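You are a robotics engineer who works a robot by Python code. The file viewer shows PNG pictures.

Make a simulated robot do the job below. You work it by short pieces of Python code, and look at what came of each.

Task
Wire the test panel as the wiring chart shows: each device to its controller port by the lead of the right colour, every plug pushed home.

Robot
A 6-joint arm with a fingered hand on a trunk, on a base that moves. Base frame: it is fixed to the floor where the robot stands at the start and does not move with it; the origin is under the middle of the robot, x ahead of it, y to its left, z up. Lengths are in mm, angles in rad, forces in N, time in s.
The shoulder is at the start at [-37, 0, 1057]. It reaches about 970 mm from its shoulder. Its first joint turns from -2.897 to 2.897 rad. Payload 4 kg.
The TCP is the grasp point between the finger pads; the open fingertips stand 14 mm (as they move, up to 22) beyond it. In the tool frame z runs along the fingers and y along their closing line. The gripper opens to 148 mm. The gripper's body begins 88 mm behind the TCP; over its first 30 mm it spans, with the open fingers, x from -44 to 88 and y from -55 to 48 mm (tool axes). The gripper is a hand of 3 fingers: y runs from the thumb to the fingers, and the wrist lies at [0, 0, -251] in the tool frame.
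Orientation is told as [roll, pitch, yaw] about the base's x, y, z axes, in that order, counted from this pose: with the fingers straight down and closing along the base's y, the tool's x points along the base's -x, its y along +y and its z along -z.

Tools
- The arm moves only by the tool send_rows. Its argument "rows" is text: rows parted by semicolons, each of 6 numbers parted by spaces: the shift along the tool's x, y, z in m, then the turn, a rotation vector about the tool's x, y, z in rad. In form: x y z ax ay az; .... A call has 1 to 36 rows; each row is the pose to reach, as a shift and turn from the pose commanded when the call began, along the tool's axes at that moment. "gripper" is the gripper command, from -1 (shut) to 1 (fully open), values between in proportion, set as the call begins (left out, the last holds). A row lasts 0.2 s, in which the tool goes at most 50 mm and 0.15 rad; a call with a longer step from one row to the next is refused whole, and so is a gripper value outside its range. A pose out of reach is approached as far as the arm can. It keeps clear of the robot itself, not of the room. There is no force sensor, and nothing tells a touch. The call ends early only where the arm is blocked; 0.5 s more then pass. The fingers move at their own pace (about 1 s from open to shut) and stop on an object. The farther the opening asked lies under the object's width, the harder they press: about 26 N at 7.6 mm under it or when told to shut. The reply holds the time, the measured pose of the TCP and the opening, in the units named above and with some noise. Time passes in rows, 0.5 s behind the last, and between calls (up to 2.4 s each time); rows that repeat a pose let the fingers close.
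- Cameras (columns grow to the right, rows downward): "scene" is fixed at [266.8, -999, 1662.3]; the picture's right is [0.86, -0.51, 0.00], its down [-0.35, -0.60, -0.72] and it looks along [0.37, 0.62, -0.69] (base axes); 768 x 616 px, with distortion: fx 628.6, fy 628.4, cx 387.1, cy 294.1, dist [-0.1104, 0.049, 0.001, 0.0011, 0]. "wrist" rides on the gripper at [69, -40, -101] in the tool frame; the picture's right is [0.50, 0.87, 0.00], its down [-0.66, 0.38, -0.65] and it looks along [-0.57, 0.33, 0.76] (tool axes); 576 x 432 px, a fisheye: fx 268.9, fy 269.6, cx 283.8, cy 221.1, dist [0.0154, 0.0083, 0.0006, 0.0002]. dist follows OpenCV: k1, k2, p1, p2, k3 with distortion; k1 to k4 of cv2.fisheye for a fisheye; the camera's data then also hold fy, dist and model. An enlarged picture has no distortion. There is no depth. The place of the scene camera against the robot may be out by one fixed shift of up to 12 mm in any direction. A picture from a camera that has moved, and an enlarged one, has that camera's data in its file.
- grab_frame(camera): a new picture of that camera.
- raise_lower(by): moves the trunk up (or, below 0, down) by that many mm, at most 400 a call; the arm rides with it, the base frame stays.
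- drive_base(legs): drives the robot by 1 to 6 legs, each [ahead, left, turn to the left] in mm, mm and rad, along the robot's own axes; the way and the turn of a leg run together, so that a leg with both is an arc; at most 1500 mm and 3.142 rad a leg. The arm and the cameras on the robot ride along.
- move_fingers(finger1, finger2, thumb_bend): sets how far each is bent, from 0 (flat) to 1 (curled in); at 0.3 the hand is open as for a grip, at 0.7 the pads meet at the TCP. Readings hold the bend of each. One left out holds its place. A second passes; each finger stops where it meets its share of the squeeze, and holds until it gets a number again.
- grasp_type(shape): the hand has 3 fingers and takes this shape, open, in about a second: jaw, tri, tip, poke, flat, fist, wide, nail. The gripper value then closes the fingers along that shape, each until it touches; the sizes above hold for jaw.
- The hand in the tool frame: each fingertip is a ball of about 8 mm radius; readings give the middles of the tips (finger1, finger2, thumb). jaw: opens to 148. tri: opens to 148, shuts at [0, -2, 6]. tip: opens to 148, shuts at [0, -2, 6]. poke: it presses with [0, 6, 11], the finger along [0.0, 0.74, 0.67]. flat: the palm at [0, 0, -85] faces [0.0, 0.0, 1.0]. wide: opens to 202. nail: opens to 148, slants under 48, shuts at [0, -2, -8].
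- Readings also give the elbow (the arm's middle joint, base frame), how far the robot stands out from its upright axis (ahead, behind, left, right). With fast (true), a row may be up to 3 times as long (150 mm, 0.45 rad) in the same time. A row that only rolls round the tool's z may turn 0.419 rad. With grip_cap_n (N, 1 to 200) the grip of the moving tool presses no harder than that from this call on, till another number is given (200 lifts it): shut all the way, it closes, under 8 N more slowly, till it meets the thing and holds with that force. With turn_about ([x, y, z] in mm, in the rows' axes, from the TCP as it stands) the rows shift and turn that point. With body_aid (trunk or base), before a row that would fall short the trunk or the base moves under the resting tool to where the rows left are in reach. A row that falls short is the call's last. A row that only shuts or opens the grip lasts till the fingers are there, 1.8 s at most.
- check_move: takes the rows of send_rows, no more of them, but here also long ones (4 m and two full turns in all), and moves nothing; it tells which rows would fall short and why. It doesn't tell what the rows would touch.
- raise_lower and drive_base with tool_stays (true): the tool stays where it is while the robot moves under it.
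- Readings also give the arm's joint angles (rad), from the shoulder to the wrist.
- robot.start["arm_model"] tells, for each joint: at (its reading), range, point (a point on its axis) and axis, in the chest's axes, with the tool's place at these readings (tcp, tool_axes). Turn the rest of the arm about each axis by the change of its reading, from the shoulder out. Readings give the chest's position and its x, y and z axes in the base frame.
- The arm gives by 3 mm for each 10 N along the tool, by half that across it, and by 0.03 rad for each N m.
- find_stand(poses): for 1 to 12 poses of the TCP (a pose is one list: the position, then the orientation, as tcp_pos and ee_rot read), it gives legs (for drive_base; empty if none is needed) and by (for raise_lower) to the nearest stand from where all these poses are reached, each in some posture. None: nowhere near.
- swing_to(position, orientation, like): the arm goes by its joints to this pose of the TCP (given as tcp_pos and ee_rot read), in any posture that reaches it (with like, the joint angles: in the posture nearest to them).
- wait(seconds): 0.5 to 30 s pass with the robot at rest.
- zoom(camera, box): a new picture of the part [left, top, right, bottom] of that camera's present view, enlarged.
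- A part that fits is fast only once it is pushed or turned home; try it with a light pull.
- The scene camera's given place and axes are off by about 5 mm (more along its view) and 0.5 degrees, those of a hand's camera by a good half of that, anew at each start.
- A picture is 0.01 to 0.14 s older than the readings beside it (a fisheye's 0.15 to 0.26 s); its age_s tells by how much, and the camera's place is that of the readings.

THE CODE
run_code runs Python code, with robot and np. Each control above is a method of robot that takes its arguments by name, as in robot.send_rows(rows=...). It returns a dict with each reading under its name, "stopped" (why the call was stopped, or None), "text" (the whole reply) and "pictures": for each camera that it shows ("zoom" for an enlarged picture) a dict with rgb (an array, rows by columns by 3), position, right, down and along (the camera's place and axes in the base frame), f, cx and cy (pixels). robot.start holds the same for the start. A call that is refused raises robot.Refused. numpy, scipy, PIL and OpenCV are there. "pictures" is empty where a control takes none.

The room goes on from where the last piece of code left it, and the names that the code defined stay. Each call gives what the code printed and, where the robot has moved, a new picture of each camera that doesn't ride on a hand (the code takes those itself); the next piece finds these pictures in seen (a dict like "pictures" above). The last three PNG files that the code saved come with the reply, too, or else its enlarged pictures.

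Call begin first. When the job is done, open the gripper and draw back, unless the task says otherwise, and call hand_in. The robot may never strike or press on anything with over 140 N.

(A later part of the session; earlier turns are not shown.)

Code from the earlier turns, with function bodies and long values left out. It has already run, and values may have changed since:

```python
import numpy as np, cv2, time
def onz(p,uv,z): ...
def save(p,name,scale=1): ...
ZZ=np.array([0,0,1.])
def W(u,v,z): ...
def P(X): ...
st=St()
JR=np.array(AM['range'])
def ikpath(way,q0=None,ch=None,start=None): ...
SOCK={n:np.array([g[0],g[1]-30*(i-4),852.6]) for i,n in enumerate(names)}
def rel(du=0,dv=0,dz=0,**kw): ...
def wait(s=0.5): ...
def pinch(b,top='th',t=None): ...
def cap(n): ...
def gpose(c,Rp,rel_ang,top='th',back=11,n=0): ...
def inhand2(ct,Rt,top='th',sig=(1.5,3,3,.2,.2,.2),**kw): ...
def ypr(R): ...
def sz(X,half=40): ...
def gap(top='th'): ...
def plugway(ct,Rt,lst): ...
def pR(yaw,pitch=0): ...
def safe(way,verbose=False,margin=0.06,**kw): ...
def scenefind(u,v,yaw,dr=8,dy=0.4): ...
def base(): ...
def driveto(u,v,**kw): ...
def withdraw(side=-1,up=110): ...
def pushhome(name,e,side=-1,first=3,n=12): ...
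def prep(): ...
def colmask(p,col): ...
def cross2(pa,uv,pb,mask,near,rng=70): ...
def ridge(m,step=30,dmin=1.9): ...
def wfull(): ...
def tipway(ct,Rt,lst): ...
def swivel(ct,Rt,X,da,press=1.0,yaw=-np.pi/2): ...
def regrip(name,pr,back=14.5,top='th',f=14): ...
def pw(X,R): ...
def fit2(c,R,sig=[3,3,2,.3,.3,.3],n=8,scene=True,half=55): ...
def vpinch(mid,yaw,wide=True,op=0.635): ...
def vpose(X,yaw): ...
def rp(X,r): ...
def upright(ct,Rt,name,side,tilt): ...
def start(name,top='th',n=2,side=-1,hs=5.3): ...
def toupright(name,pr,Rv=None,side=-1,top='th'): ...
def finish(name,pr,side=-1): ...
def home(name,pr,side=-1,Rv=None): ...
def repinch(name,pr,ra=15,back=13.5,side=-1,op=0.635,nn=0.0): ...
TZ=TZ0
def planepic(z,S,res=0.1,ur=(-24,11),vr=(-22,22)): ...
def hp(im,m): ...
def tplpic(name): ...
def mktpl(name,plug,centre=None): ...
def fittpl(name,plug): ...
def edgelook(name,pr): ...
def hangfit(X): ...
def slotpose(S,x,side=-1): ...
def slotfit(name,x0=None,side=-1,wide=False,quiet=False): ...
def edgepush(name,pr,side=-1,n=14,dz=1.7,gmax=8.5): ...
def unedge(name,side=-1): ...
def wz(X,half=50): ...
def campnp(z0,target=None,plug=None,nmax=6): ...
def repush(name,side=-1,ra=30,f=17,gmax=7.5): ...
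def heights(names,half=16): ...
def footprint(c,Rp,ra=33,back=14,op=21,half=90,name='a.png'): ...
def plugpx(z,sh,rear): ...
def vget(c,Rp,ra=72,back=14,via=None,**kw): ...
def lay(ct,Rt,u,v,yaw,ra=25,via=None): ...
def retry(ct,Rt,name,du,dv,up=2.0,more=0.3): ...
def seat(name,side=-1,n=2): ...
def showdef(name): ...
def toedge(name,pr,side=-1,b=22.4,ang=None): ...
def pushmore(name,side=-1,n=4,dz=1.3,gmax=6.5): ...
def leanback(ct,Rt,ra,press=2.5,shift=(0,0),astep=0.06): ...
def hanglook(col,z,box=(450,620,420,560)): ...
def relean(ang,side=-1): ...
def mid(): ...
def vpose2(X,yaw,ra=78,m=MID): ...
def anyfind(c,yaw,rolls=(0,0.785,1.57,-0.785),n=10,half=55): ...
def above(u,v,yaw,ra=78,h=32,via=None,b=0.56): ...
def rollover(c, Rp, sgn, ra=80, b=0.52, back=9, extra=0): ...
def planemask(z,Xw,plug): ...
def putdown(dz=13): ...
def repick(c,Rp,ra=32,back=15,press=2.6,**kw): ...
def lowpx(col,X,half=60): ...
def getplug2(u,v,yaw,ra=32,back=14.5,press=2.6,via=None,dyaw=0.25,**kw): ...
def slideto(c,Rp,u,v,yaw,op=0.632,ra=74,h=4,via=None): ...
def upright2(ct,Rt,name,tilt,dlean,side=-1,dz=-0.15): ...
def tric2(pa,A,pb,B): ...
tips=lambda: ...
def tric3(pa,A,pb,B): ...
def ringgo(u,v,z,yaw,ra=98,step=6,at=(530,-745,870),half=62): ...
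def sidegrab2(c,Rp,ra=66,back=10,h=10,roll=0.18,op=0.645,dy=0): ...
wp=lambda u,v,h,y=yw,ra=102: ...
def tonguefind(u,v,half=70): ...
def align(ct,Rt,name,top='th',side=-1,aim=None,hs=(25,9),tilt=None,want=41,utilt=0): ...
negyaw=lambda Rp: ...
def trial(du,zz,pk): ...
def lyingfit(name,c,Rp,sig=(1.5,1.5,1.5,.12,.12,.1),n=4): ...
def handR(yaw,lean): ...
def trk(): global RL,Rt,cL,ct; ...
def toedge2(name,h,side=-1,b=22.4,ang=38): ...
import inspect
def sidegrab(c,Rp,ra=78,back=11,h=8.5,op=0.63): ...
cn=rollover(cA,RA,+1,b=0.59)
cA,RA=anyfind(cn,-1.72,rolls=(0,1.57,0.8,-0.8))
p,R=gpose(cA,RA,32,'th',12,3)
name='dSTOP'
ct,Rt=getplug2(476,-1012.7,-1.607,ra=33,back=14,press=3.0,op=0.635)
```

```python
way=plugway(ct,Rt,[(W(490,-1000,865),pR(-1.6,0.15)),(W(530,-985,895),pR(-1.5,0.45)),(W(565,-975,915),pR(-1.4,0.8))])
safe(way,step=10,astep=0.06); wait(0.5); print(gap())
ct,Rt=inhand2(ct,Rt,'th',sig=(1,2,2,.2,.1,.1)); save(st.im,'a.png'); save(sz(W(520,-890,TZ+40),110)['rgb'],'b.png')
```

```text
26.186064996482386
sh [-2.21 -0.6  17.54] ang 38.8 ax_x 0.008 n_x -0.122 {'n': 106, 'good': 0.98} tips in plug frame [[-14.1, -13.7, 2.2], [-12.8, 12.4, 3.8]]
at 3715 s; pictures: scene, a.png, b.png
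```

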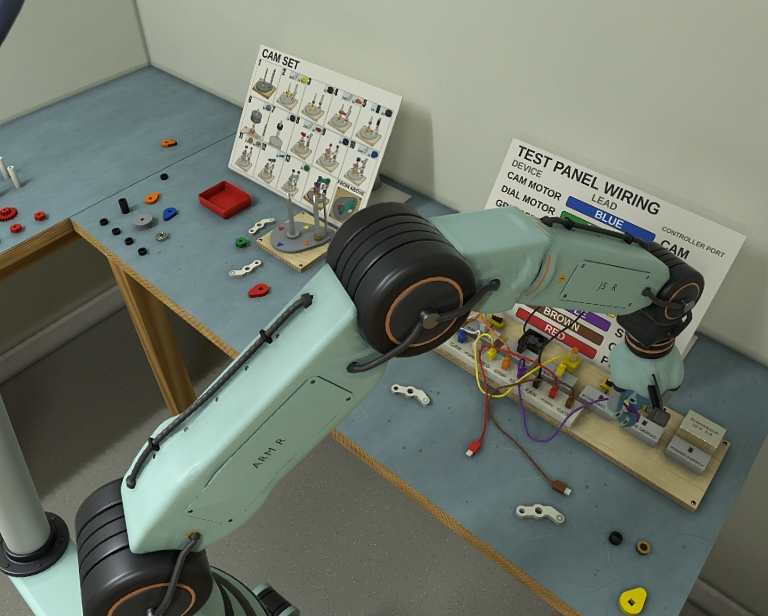

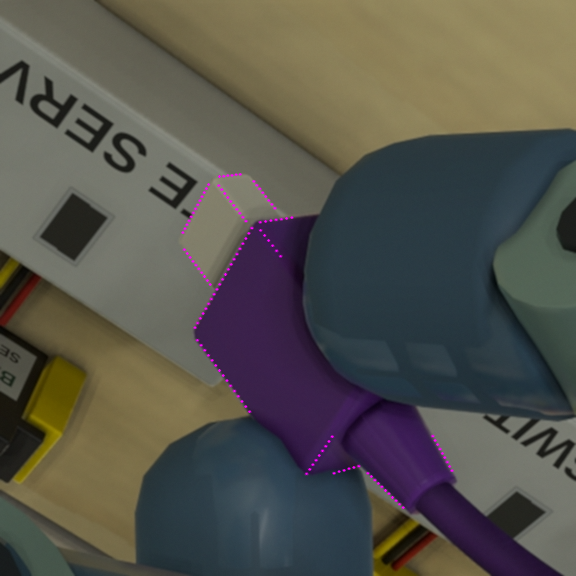

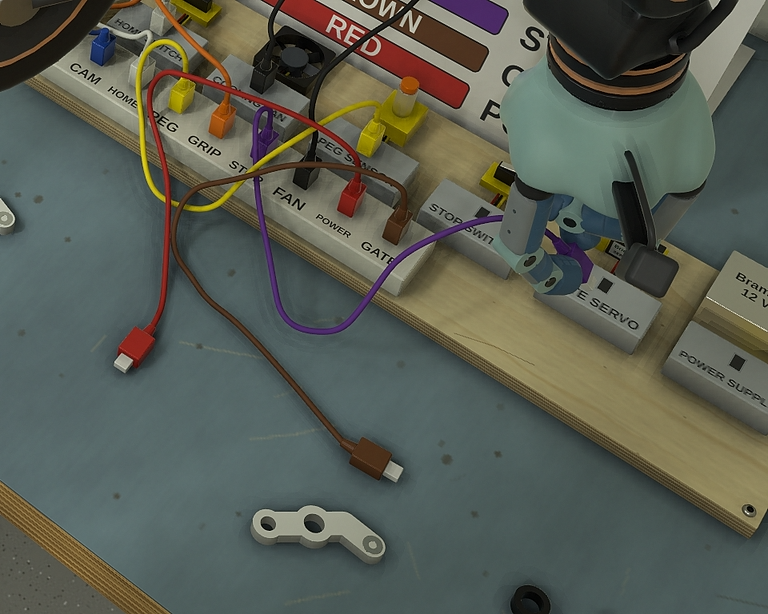

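```python
way=plugway(ct,Rt,[(W(598,-955,912),pR(-1.35,1.1)),(W(617,-932,898),pR(-1.45,1.32))])
safe(way,step=10,astep=0.06); wait(0.5); print(gap())
ct,Rt=inhand2(ct,Rt,'th',sig=(1,2,2,.2,.1,.1)); save(st.im,'a.png'); save(sz(W(560,-870,TZ+60),100)['rgb'],'b.png')
```

```text
[[ 0.48  0.72  0.    1.06  0.16  1.16 -2.2   0.  ]
 [ 0.51  0.89  0.    0.74  0.3   1.44 -2.25  0.  ]
 [ 0.52  1.01  0.    0.55  0.38  1.57 -2.19  0.  ]
 [ 0.53  1.2   0.    0.21  0.48  1.76 -2.07  0.01]] [ 0.53  1.2   0.    0.21  0.48  1.76 -2.07  0.01]
Traceback (most recent call last):
  File "code507", line 2, in <module>
    safe(way,step=10,astep=0.06); wait(0.5); print(gap())
    ~~~~^^^^^^^^^^^^^^^^^^^^^^^^
RuntimeError: path not safe
at 3715 s; pictures: none, as the robot has not moved
```

```python
driveto(65,-830,tool_stays=True); print(gap())
safe(way,step=10,astep=0.06,verbose=True); wait(0.5); print(gap())
ct,Rt=inhand2(ct,Rt,'th',sig=(1,2,2,.2,.1,.1)); save(st.im,'a.png'); save(sz(W(560,-870,TZ+60),100)['rgb'],'b.png')
```

```text
base [  63.4  -823.66   -0.  ] tcp [ 561. -974.  932.] [549.0, 307.0, 356.0, 260.0]
26.186064996482386
[[ 0.29  0.44  0.    1.56  0.13  0.92 -2.03  0.  ]
 [ 0.34  0.54  0.    1.4   0.31  1.09 -2.18  0.  ]
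 [ 0.35  0.6   0.    1.34  0.41  1.16 -2.18  0.  ]
 [ 0.37  0.66  0.    1.28  0.51  1.22 -2.18  0.  ]] [ 0.37  0.66  0.    1.28  0.51  1.22 -2.18  0.  ]
26.186064996482386
sh [-2.36 -0.73 17.66] ang 39.3 ax_x -0.0 n_x -0.12 {'n': 107, 'good': 0.96} tips in plug frame [[-14.3, -13.7, 2.3], [-12.9, 12.4, 3.9]]
at 3722 s; pictures: scene, a.png, b.png
```

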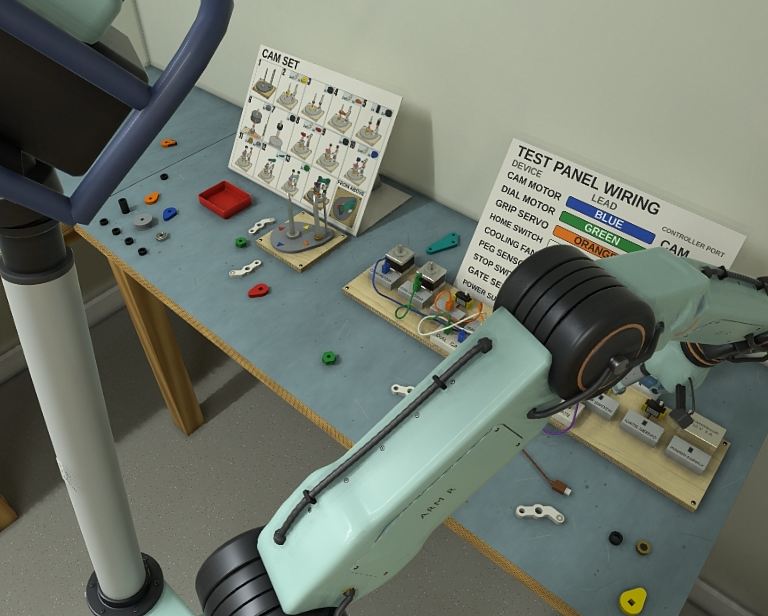

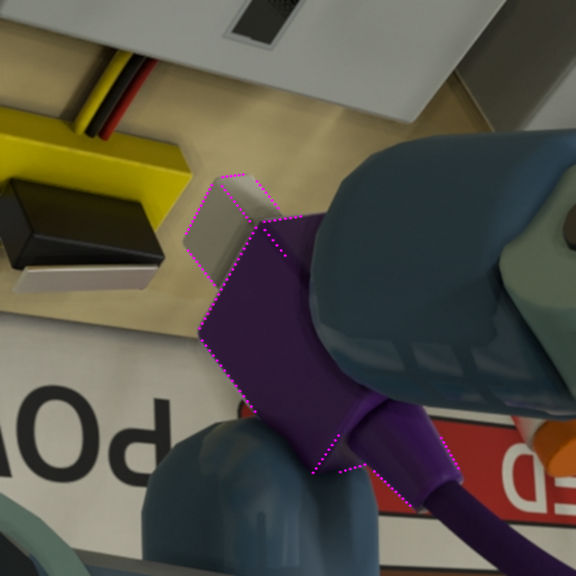

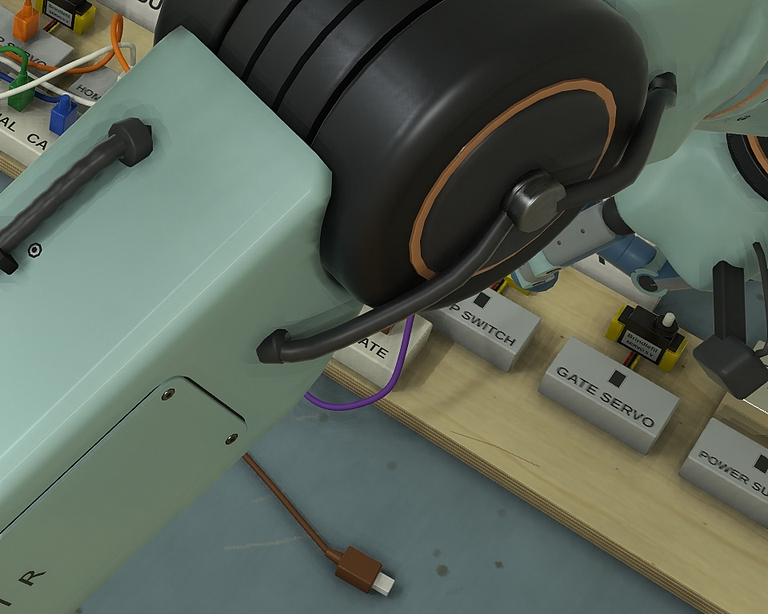

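```python
ct,Rt=align(ct,Rt,name,aim=(-0.5,-0.2),hs=(24,9),tilt=0.03)
```

```text
sh [-2.2  -0.71 17.47] ang 38.8 ax_x 0.001 n_x -0.122 {'n': 106, 'good': 0.8} tips in plug frame [[-14.2, -13.6, 2.0], [-12.8, 12.5, 3.7]]
avgfit [-2.21 -0.72 17.51] sd [0.01 0.   0.02] {'n': 106, 'good': 0.73} tips in plug frame [[-14.2, -13.6, 2.1], [-12.8, 12.5, 3.7]]
avgfit [-2.29 -0.65 17.64] sd [0.01 0.   0.03] {'n': 106, 'good': 0.98} tips in plug frame [[-14.3, -13.7, 2.2], [-12.8, 12.4, 3.8]]
tip [-0.05  2.06 10.61] diff [-0.14  1.94  1.68] lean [ 0.001 -0.03 ] tw 0.003 moved [0.05 0.04 0.02] 0.99 pnp 2 0.01 (True, 0.98)
tip [ 0.07 -0.4   3.39] diff [0.43 1.74 1.06] lean [ 0.001 -0.03 ] tw -0.005 moved [0.03 0.03 0.03] 0.99 pnp 2 0.01 (True, 0.91)
tip [ 0.08 -0.33  3.47] diff [0.89 1.65 2.17] lean [ 0.001 -0.03 ] tw -0.005 moved [0.03 0.02 0.02] 0.99 pnp 2 0.01 (True, 0.9)
tip [-0.36  0.01  0.29] diff [0.92 1.88 1.1 ] lean [ 0.    -0.029] tw -0.004 moved [0.28 0.19 0.04] 0.99 pnp 2 0.01 (True, 0.92)
tip [-0.97 -0.67  0.38] diff [0.41 1.35 1.68] lean [ 0.   -0.03] tw -0.007 moved [0.25 0.21 0.16] 0.97 pnp 2 0.01 (True, 0.98)
tip [-0.81 -0.79 -0.81] diff [0.56 1.23 1.79] lean [ 0.    -0.029] tw -0.007 moved [0.52 0.51 0.53] 1.0 pnp 2 0.0 (True, 0.98)
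tilt 0.03
at 3731 s; pictures: scene, a.png
```

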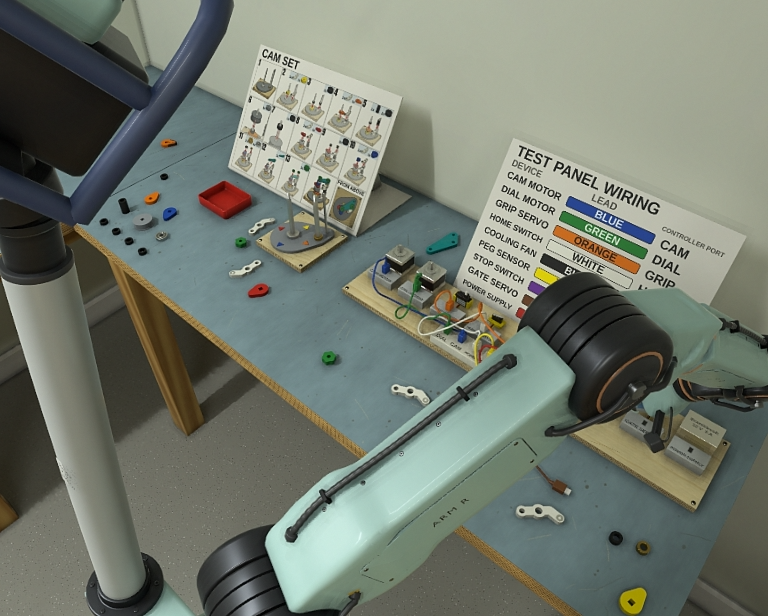

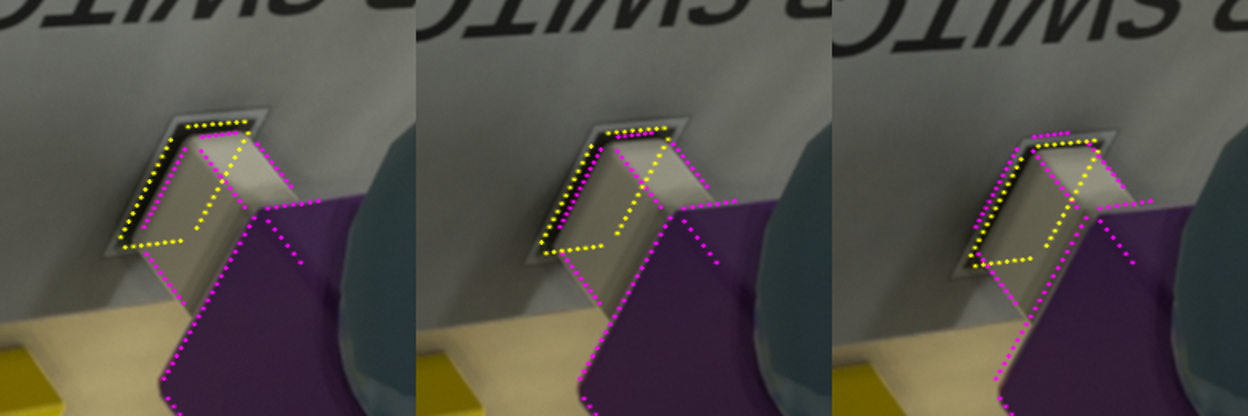

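```python
rel(0,0,-0.6); wait(0.5)
pr=seat(name,n=3)
```

```text
dSTOP h 6.5 lean [-0.01 -0.08] tw -0.04 off [-0.3  0. ] sc 0.72 pin [-13.8  -1.5   3.7] gap 25.2 give [-0.4  1.7  2.1] pnp 2
dSTOP h 5.6 lean [0.01 0.01] tw 0.07 off [-0.2  0.3] sc 0.72 pin [-14.4  -2.    4.7] gap 24.5 give [0.  1.7 2.3] pnp 2
dSTOP h 6.0 lean [0.03 0.04] tw 0.06 off [-0.4  0.2] sc 0.73 pin [-13.9  -1.4   4.3] gap 24.5 give [-0.2  1.4  3. ] pnp 2
dSTOP h 5.7 lean [0.02 0.04] tw 0.04 off [-0.2  0.3] sc 0.75 pin [-13.7  -1.1   3.9] gap 24.3 give [0.  1.1 3.5] pnp 2
at 3737 s; pictures: scene, a.png
```

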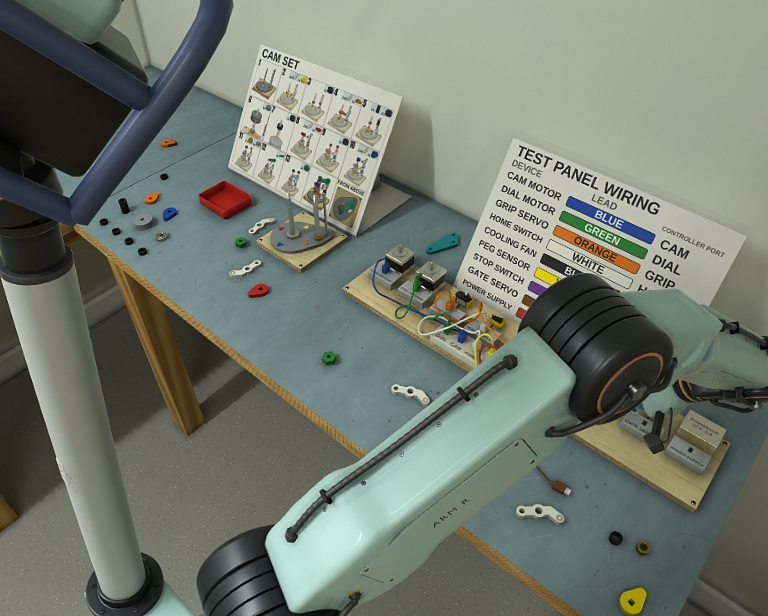

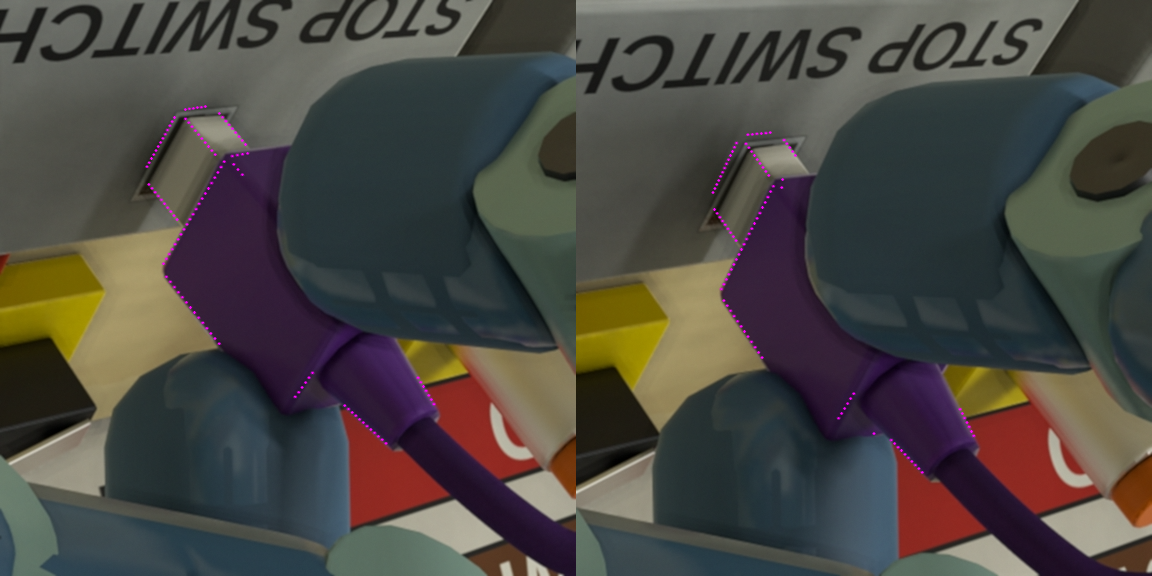

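```python
pr=toedge(name,pr,ang=38)
if abs(st.pin[2])<3.6 and st.pin[0]<-20 and st.h<7: pr=edgepush(name,pr)
```

```text
dSTOP h 6.6 lean [ 0.1  -0.03] tw -0.06 off [-0.3  0.1] sc 0.74 pin [-23.3   3.5  -3.2] gap 30.6 give [0.3 1.3 1.9] pnp 2
   want [-3.6  0.3 -0.1]
dSTOP h 6.3 lean [-0.01  0.02] tw -0.03 off [-0.1  0.2] sc 0.74 pin [-23.9  -1.1   0. ] gap 19.5 give [0.2 1.2 2.1] pnp 2
dSTOP h 5.8 lean [-0.04  0.03] tw 0.02 off [0.1 0.2] sc 0.74 pin [-24.4  -1.7   0.5] gap 18.8 give [0.3 1.4 2.4] pnp 2
dSTOP h 5.7 lean [-0.    0.02] tw 0.05 off [0.  0.3] sc 0.74 pin [-23.9  -1.1   0.3] gap 18.8 give [0.2 1.5 3.6] pnp 2
dSTOP h 5.6 lean [-0.02 -0.  ] tw 0.05 off [0.  0.2] sc 0.74 pin [-23.2  -0.4  -0.1] gap 19.1 give [0.7 1.  4.5] pnp 2
dSTOP h 4.4 lean [-0.   -0.01] tw 0.0 off [0.1 0.1] sc 0.76 pin [-23.8  -1.2   0.7] gap 19.6 give [0.1 1.  4.5] pnp 2
dSTOP h 4.5 lean [0.02 0.03] tw 0.01 off [0.2 0. ] sc 0.75 pin [-22.8  -0.5  -1.4] gap 18.3 give [0.3 0.6 5. ] pnp 2
dSTOP h 3.8 lean [0.02 0.  ] tw 0.01 off [0.2 0.1] sc 0.75 pin [-22.5  -0.5  -1.3] gap 18.3 give [-0.1  0.9  5.8] pnp 2
dSTOP h 0.1 lean [-0.05 -0.08] tw 0.01 off [-0.  -0.2] sc 0.75 pin [-23.1  -1.6   0.2] gap 18.3 give [0.  1.  4.3] pnp 2
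dSTOP h -0.9 lean [-0.08 -0.1 ] tw -0.0 off [ 0.1 -0. ] sc 0.72 pin [-23.1  -2.5   1.2] gap 18.3 give [-0.1  0.7  5.2] pnp 2
at 3753 s; pictures: scene, b.png, a.png
```

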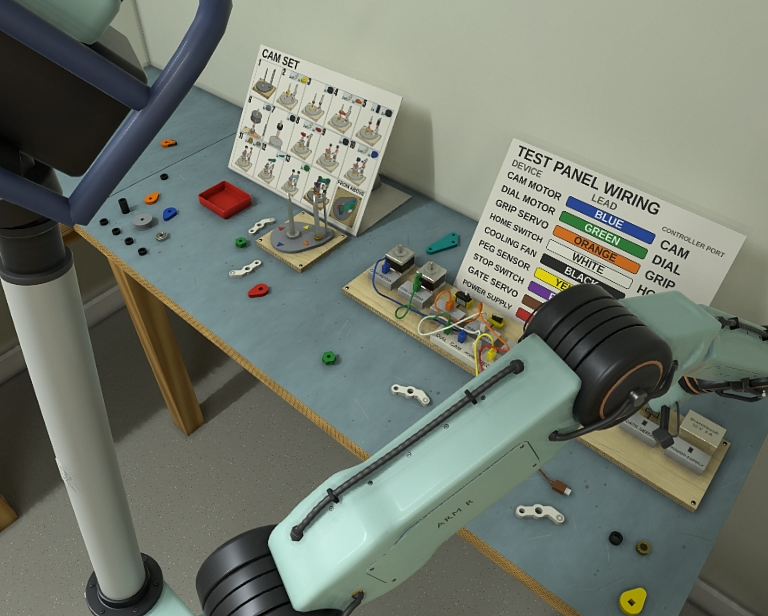

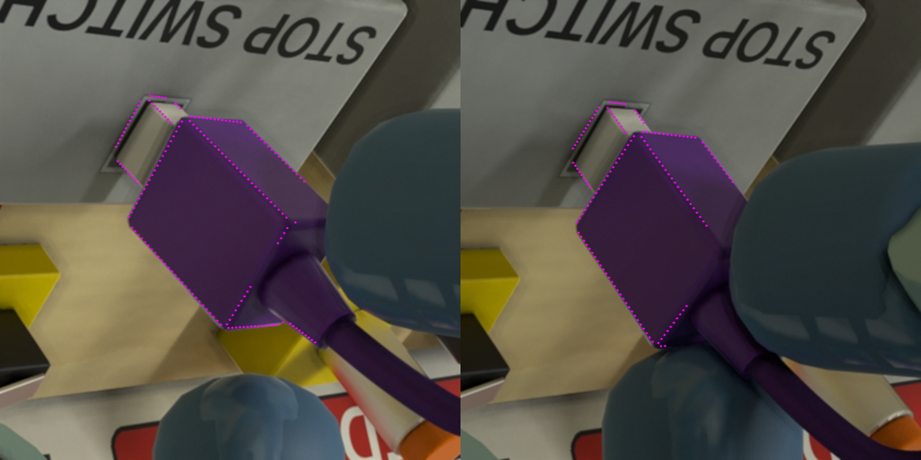

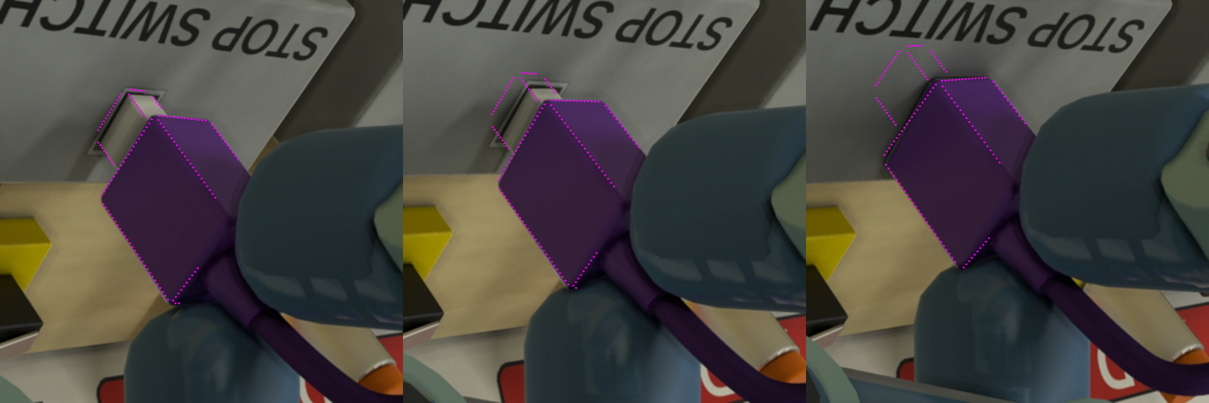

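```python
rel(0,0.8,0); pr=unedge(name); st.tpl=None; withdraw(); i0=st.im
cap(20); pinch(0.56)
p,R=vpose2(W(490,-1010,TZ+8),-1.6,70)
safe([(p+ZZ*190,R)],free=True); wait(0.5)
driveto(10,-740,tool_stays=True)
w=wfull(); z=sz(W(530,-900,TZ+30),130)
save(w['rgb'],'a.png',1.8); save(z['rgb'],'c.png')
```

```text
last give 6.6
dSTOP h -0.5 lean [-0.04 -0.07] tw 0.0 off [-0.   0.2] sc 0.73 pin [-30.6  -1.5  -3.2] gap 45.8 give [0.1 0.8 1.3] pnp 2
base [  10.92 -739.02   -0.  ] tcp [  489. -1016.  1029.] [546.0, 307.0, 356.0, 298.0]
at 3769 s; pictures: scene, b.png, a.png, c.png
```

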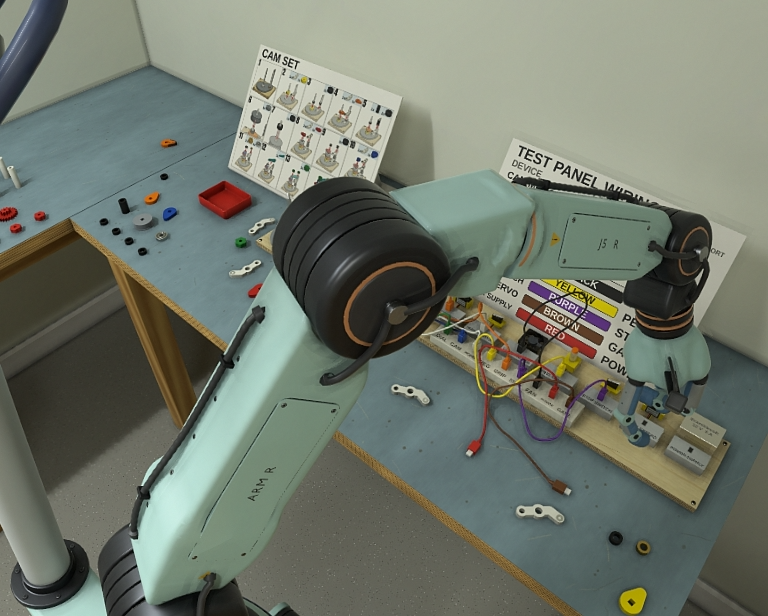

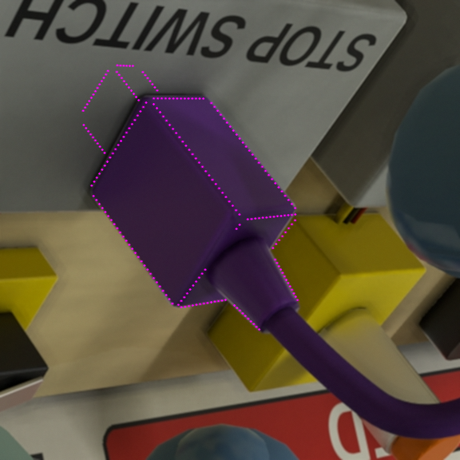

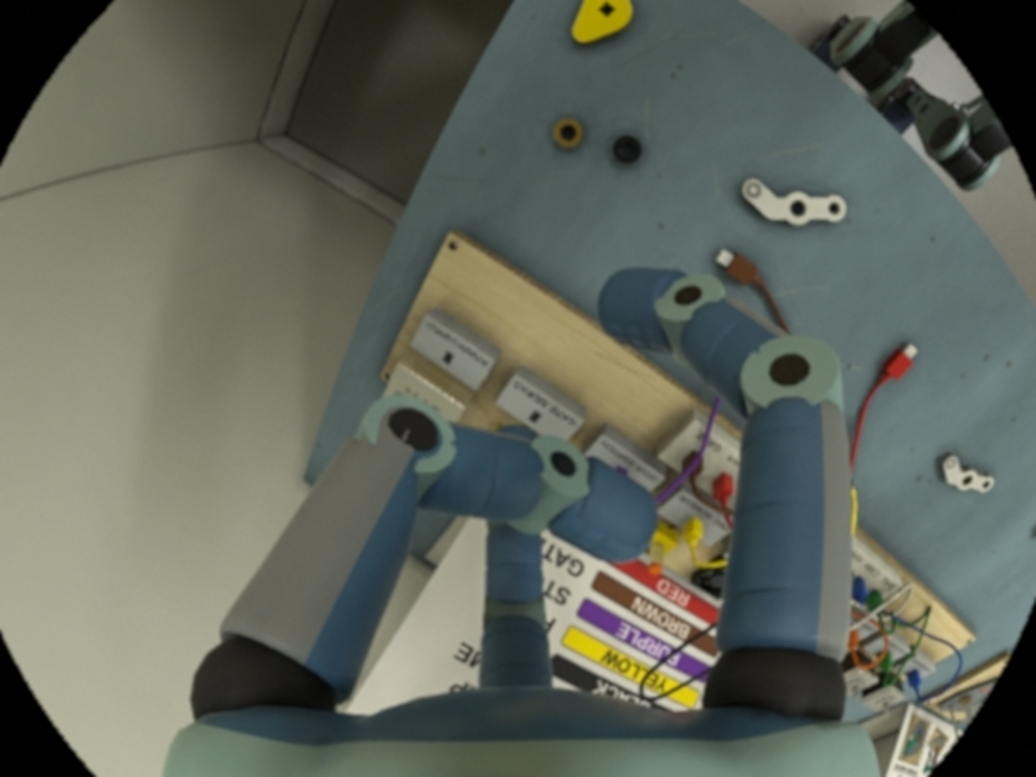

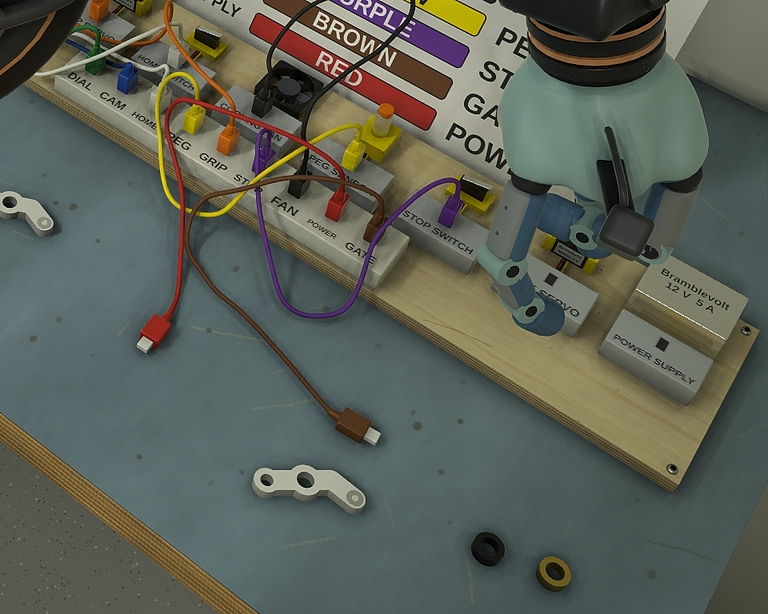

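```python
name='dGATE'; S=W(*SOCK[name])
c,Rp=scenefind(455,-940,-1.6)
cA,RA=slideto(c,Rp,474,-1000,-1.62)
save(sz(W(480,-900,TZ+10),100)['rgb'],'c.png')
```

```text
scene plug [ 454.7 -942.2  826.3] [-1.498 -0.033  0.023] {'n': 163, 'good': 0.96}
plug [ 453.8 -941.2  826.1] [-1.476  0.004  0.047] {'n': 163, 'good': 0.95} low 1.3 e [-0.   0.4 -1.1]
ez [-1.4 -0.   0.3] at table 2.1 6 28.1; 24.8
sh [ 4.75 -6.   10.41] ang 74.2 ax_x 0.229 n_x 0.172 {'n': 110, 'good': 0.93} tips in plug frame [[-12.2, -12.9, 3.7], [-14.6, 11.6, 1.4]]
24.80221764278348
plug [ 478.2 -998.6  826.3] [-1.702 -0.024 -0.012] {'n': 164, 'good': 0.97} low 1.2 e [0.6 0.1 0.8]
at 3793 s; pictures: scene, b.png, c.png
```

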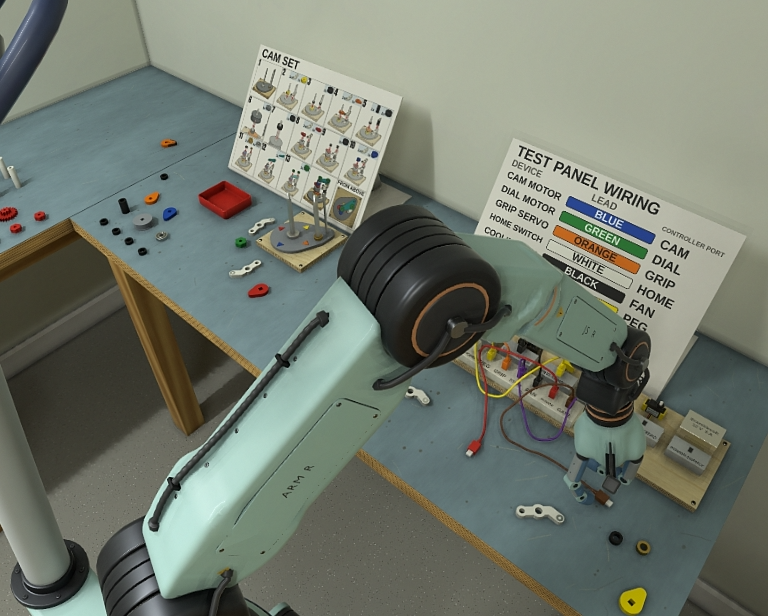

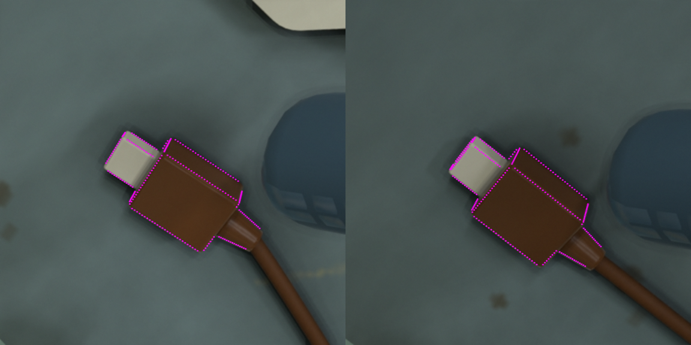

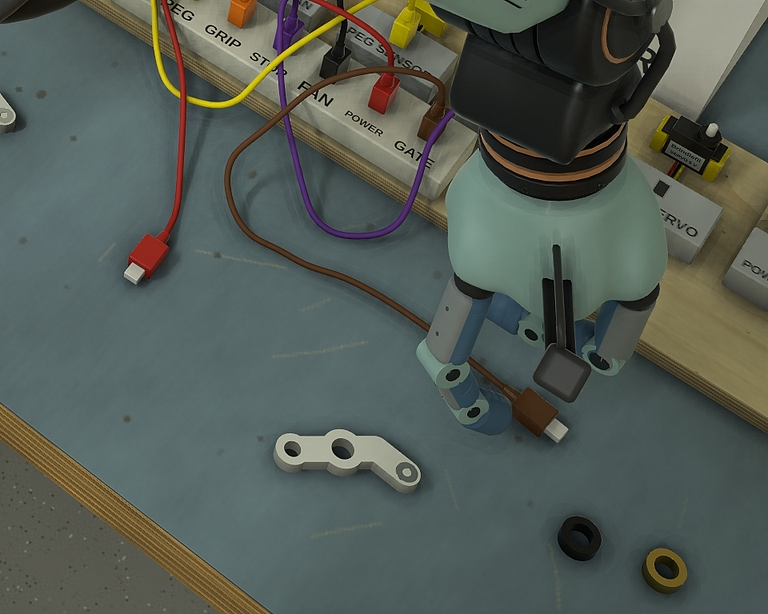

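```python
rel(0,0,50,step=20,free=True)
ct,Rt=getplug2(478.2,-998.6,-1.70,ra=33,back=14,press=3.0,op=0.635)
```

```text
plug [ 475.5 -997.1  826.3] [-1.708 -0.027 -0.001] {'n': 144, 'good': 0.98} low -0.2 e [-1.  -0.6 -0.8]
ez [ 1.2 -0.8 -0.3] at table 1.1 6 28.9; 8 25.8; 26.0
sh [-2.07 -0.33 18.36] ang 34.5 ax_x -0.055 n_x -0.062 {'n': 101, 'good': 0.99} tips in plug frame [[-15.4, -13.5, 2.7], [-14.2, 12.5, 2.9]]
[[12.1, 5.1, 4.3], [-13.9, 6.4, 4.9], [0.8, 26.7, -43.5]]
at 3813 s; pictures: scene, a.png
```

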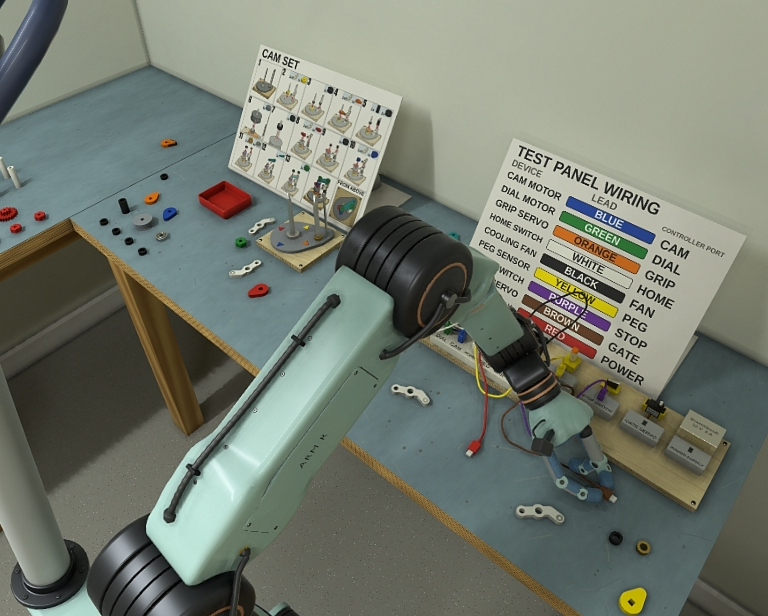

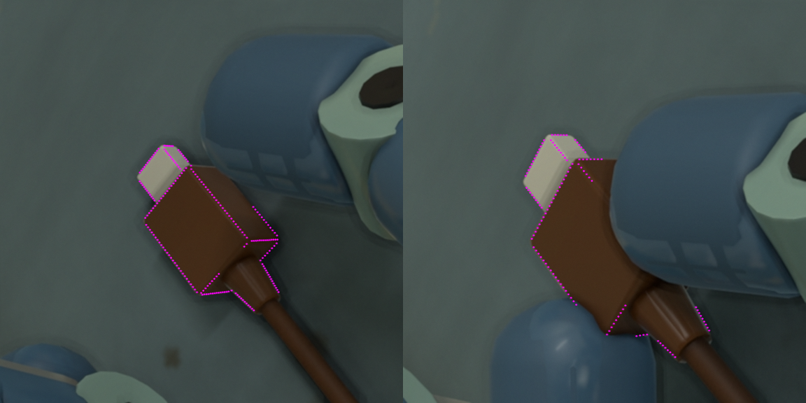

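```python
way=plugway(ct,Rt,[(W(468,-990,880),pR(-1.7,0.1)),(W(470,-985,940),pR(-1.7,0.25)),(W(500,-1005,965),pR(-1.65,0.45))])
safe(way,step=10,astep=0.06); wait(0.5); print(gap())
ct,Rt=inhand2(ct,Rt,'th',sig=(1,2,2,.2,.1,.1)); save(st.im,'a.png'); save(sz(W(520,-890,TZ+60),110)['rgb'],'b.png'); save(wfull()['rgb'],'c.png',1.6)
```

```text
26.039393234098217
sh [-2.2  -0.68 18.47] ang 35.7 ax_x -0.055 n_x -0.061 {'n': 102, 'good': 0.99} tips in plug frame [[-15.6, -13.7, 2.8], [-14.5, 12.4, 2.9]]
at 3817 s; pictures: scene, a.png, b.png, c.png
```

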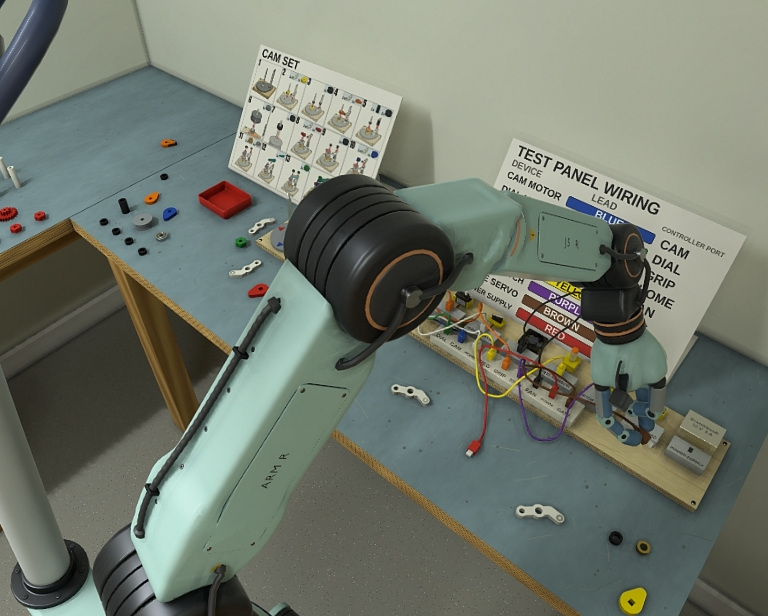

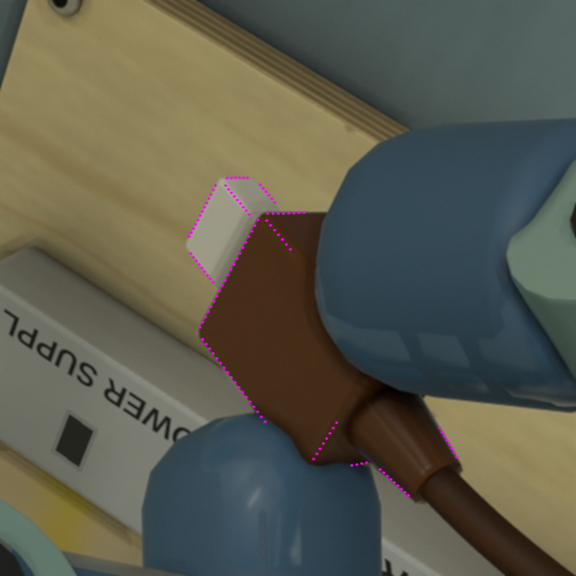

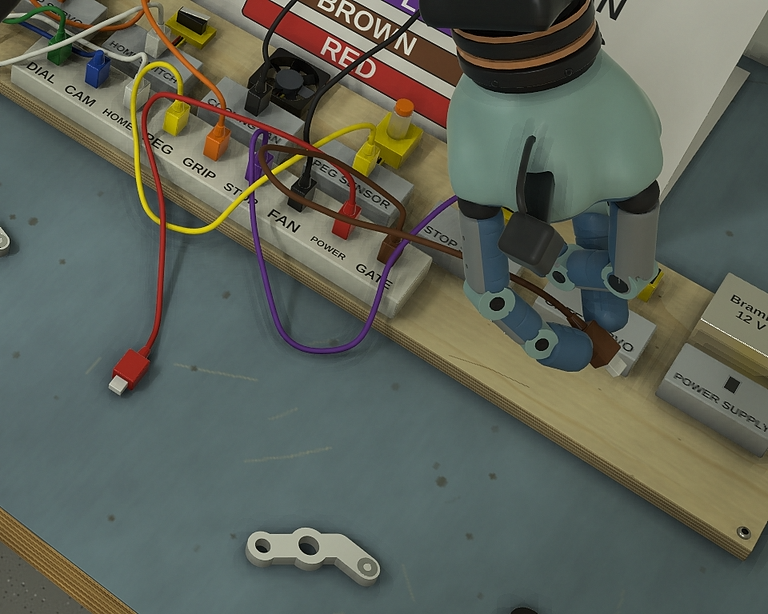

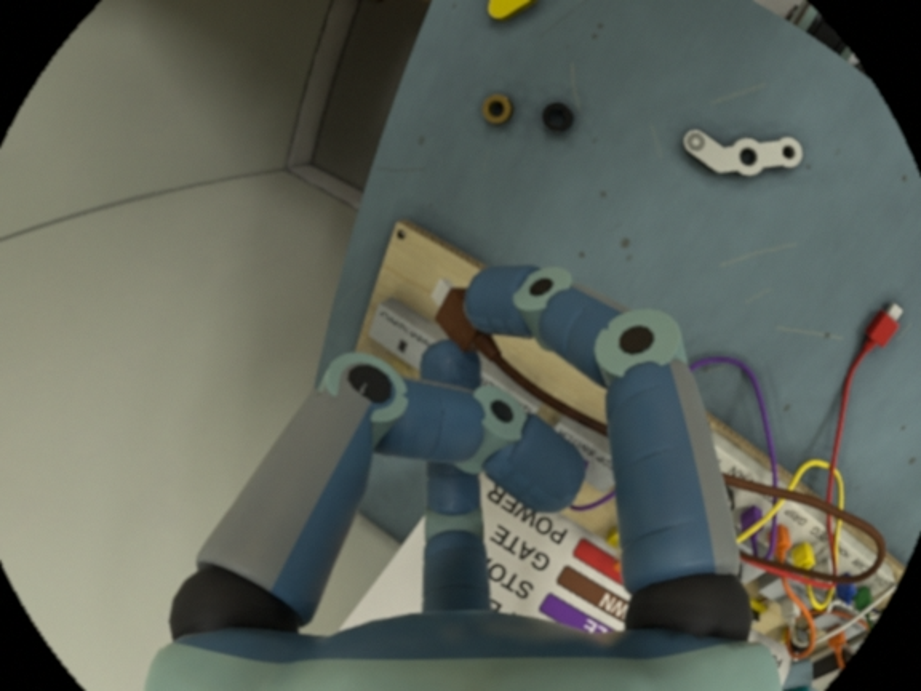

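```python
for uv in [(335,0),(292,135),(405,205)]:
    print(P(onz(w,np.array(uv)/1.8,0)).round())
for uv in [(305,478),(515,0)]:
    print(P(onz(w,np.array(uv)/1.8,TZ)).round())
w2=wfull(); z2=sz(W(520,-890,TZ+60),110)
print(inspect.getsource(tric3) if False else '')
# brown cable shape from two views
A=np.array([(401,228),(405,212),(380,190),(340,167),(300,150),(270,146),(262,160),(275,180),(310,203),(360,224),(410,240),(455,255),(510,280),(560,310)],float)
B=np.array([(742,560),(790,574),(840,580),(872,572),(882,548),(865,520),(820,500),(770,488),(725,482),(605,430),(550,400),(505,370)],float)/1.6
try: print(tric3(z2,A,w2,B))
except Exception as e: print(e)
```

```text
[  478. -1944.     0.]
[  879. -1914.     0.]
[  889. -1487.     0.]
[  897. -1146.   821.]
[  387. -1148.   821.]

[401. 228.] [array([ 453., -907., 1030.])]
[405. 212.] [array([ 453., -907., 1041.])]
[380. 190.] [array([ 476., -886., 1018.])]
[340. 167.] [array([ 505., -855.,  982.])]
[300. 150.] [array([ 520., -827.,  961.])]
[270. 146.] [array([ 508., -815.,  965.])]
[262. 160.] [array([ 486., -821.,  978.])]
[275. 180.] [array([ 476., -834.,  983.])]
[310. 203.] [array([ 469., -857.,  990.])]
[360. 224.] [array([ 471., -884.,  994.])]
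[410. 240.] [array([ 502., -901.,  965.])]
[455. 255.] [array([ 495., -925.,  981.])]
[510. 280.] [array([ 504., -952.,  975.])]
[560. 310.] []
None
at 3817 s; pictures: 8243_zoom.png
```

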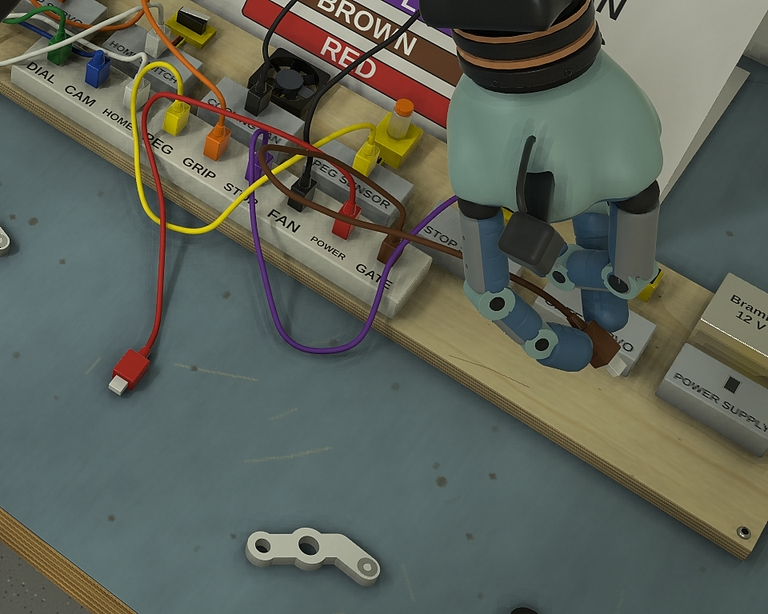

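```python
way=plugway(ct,Rt,[(W(500,-1070,950),pR(-1.75,0.45)),(W(495,-1115,915),pR(-1.8,0.4))])
safe(way,step=10,astep=0.06); wait(0.5); print(gap())
ct,Rt=inhand2(ct,Rt,'th',sig=(1,2,2,.2,.1,.1)); save(st.im,'a.png'); save(sz(W(530,-930,TZ+60),120)['rgb'],'b.png'); save(wfull()['rgb'],'c.png',1.6)
```

```text
26.039393234098217
sh [-2.19 -0.65 18.45] ang 35.7 ax_x -0.057 n_x -0.064 {'n': 101, 'good': 0.91} tips in plug frame [[-15.6, -13.6, 2.7], [-14.4, 12.4, 3.0]]
at 3821 s; pictures: scene, a.png, b.png, c.png
```

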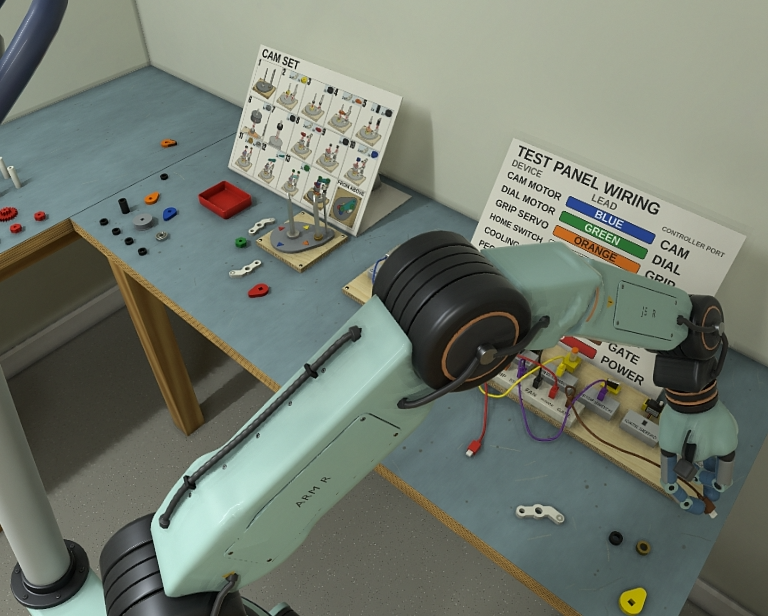

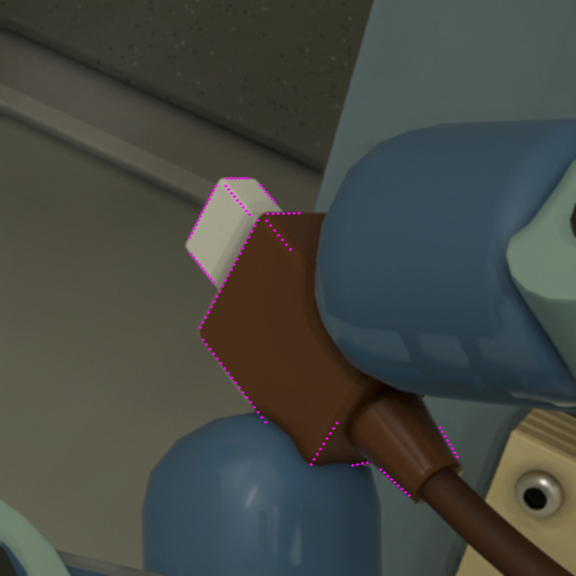

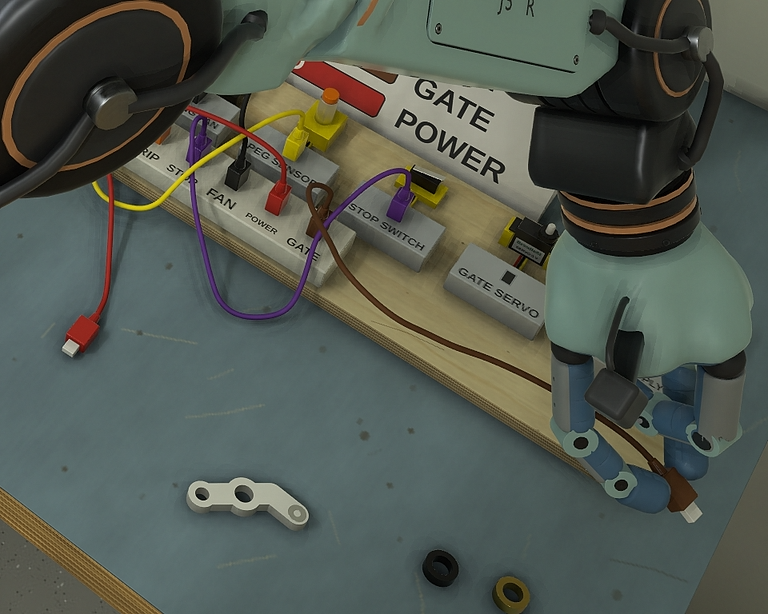

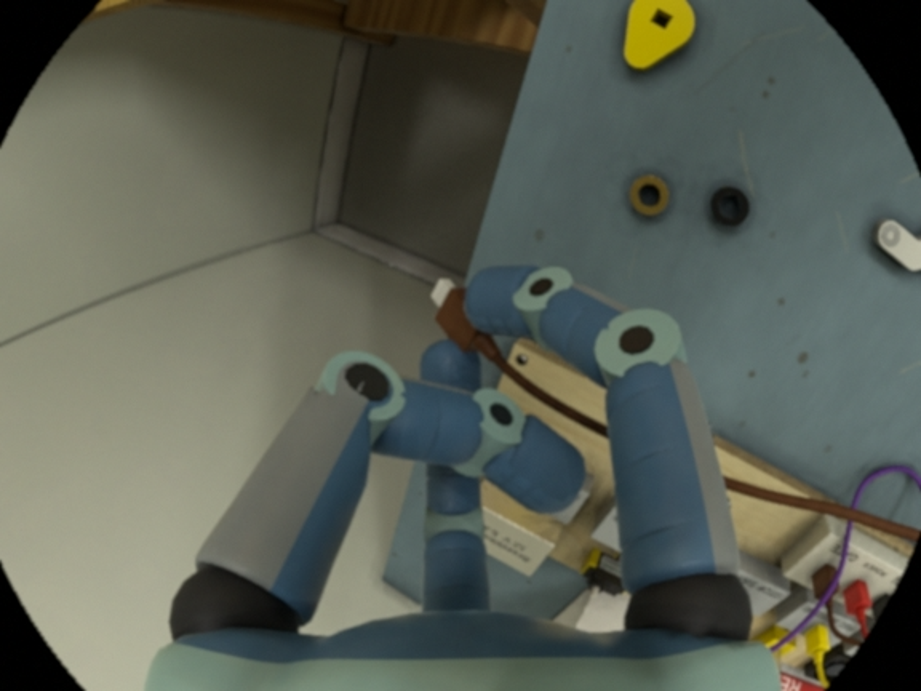

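```python
way=plugway(ct,Rt,[(W(530,-1070,890),pR(-1.35,0.2)),(W(570,-1030,895),pR(-1.1,0.35))])
safe(way,step=10,astep=0.06); wait(0.5); print(gap())
ct,Rt=inhand2(ct,Rt,'th',sig=(1,2,2,.2,.1,.1)); save(sz(W(530,-930,TZ+60),120)['rgb'],'b.png'); save(wfull()['rgb'],'c.png',1.6)
```

```text
26.039393234098217
sh [-2.16 -0.91 18.49] ang 37.0 ax_x -0.046 n_x -0.062 {'n': 103, 'good': 0.99} tips in plug frame [[-15.6, -13.8, 2.9], [-14.7, 12.3, 3.1]]
at 3826 s; pictures: scene, b.png, c.png
```

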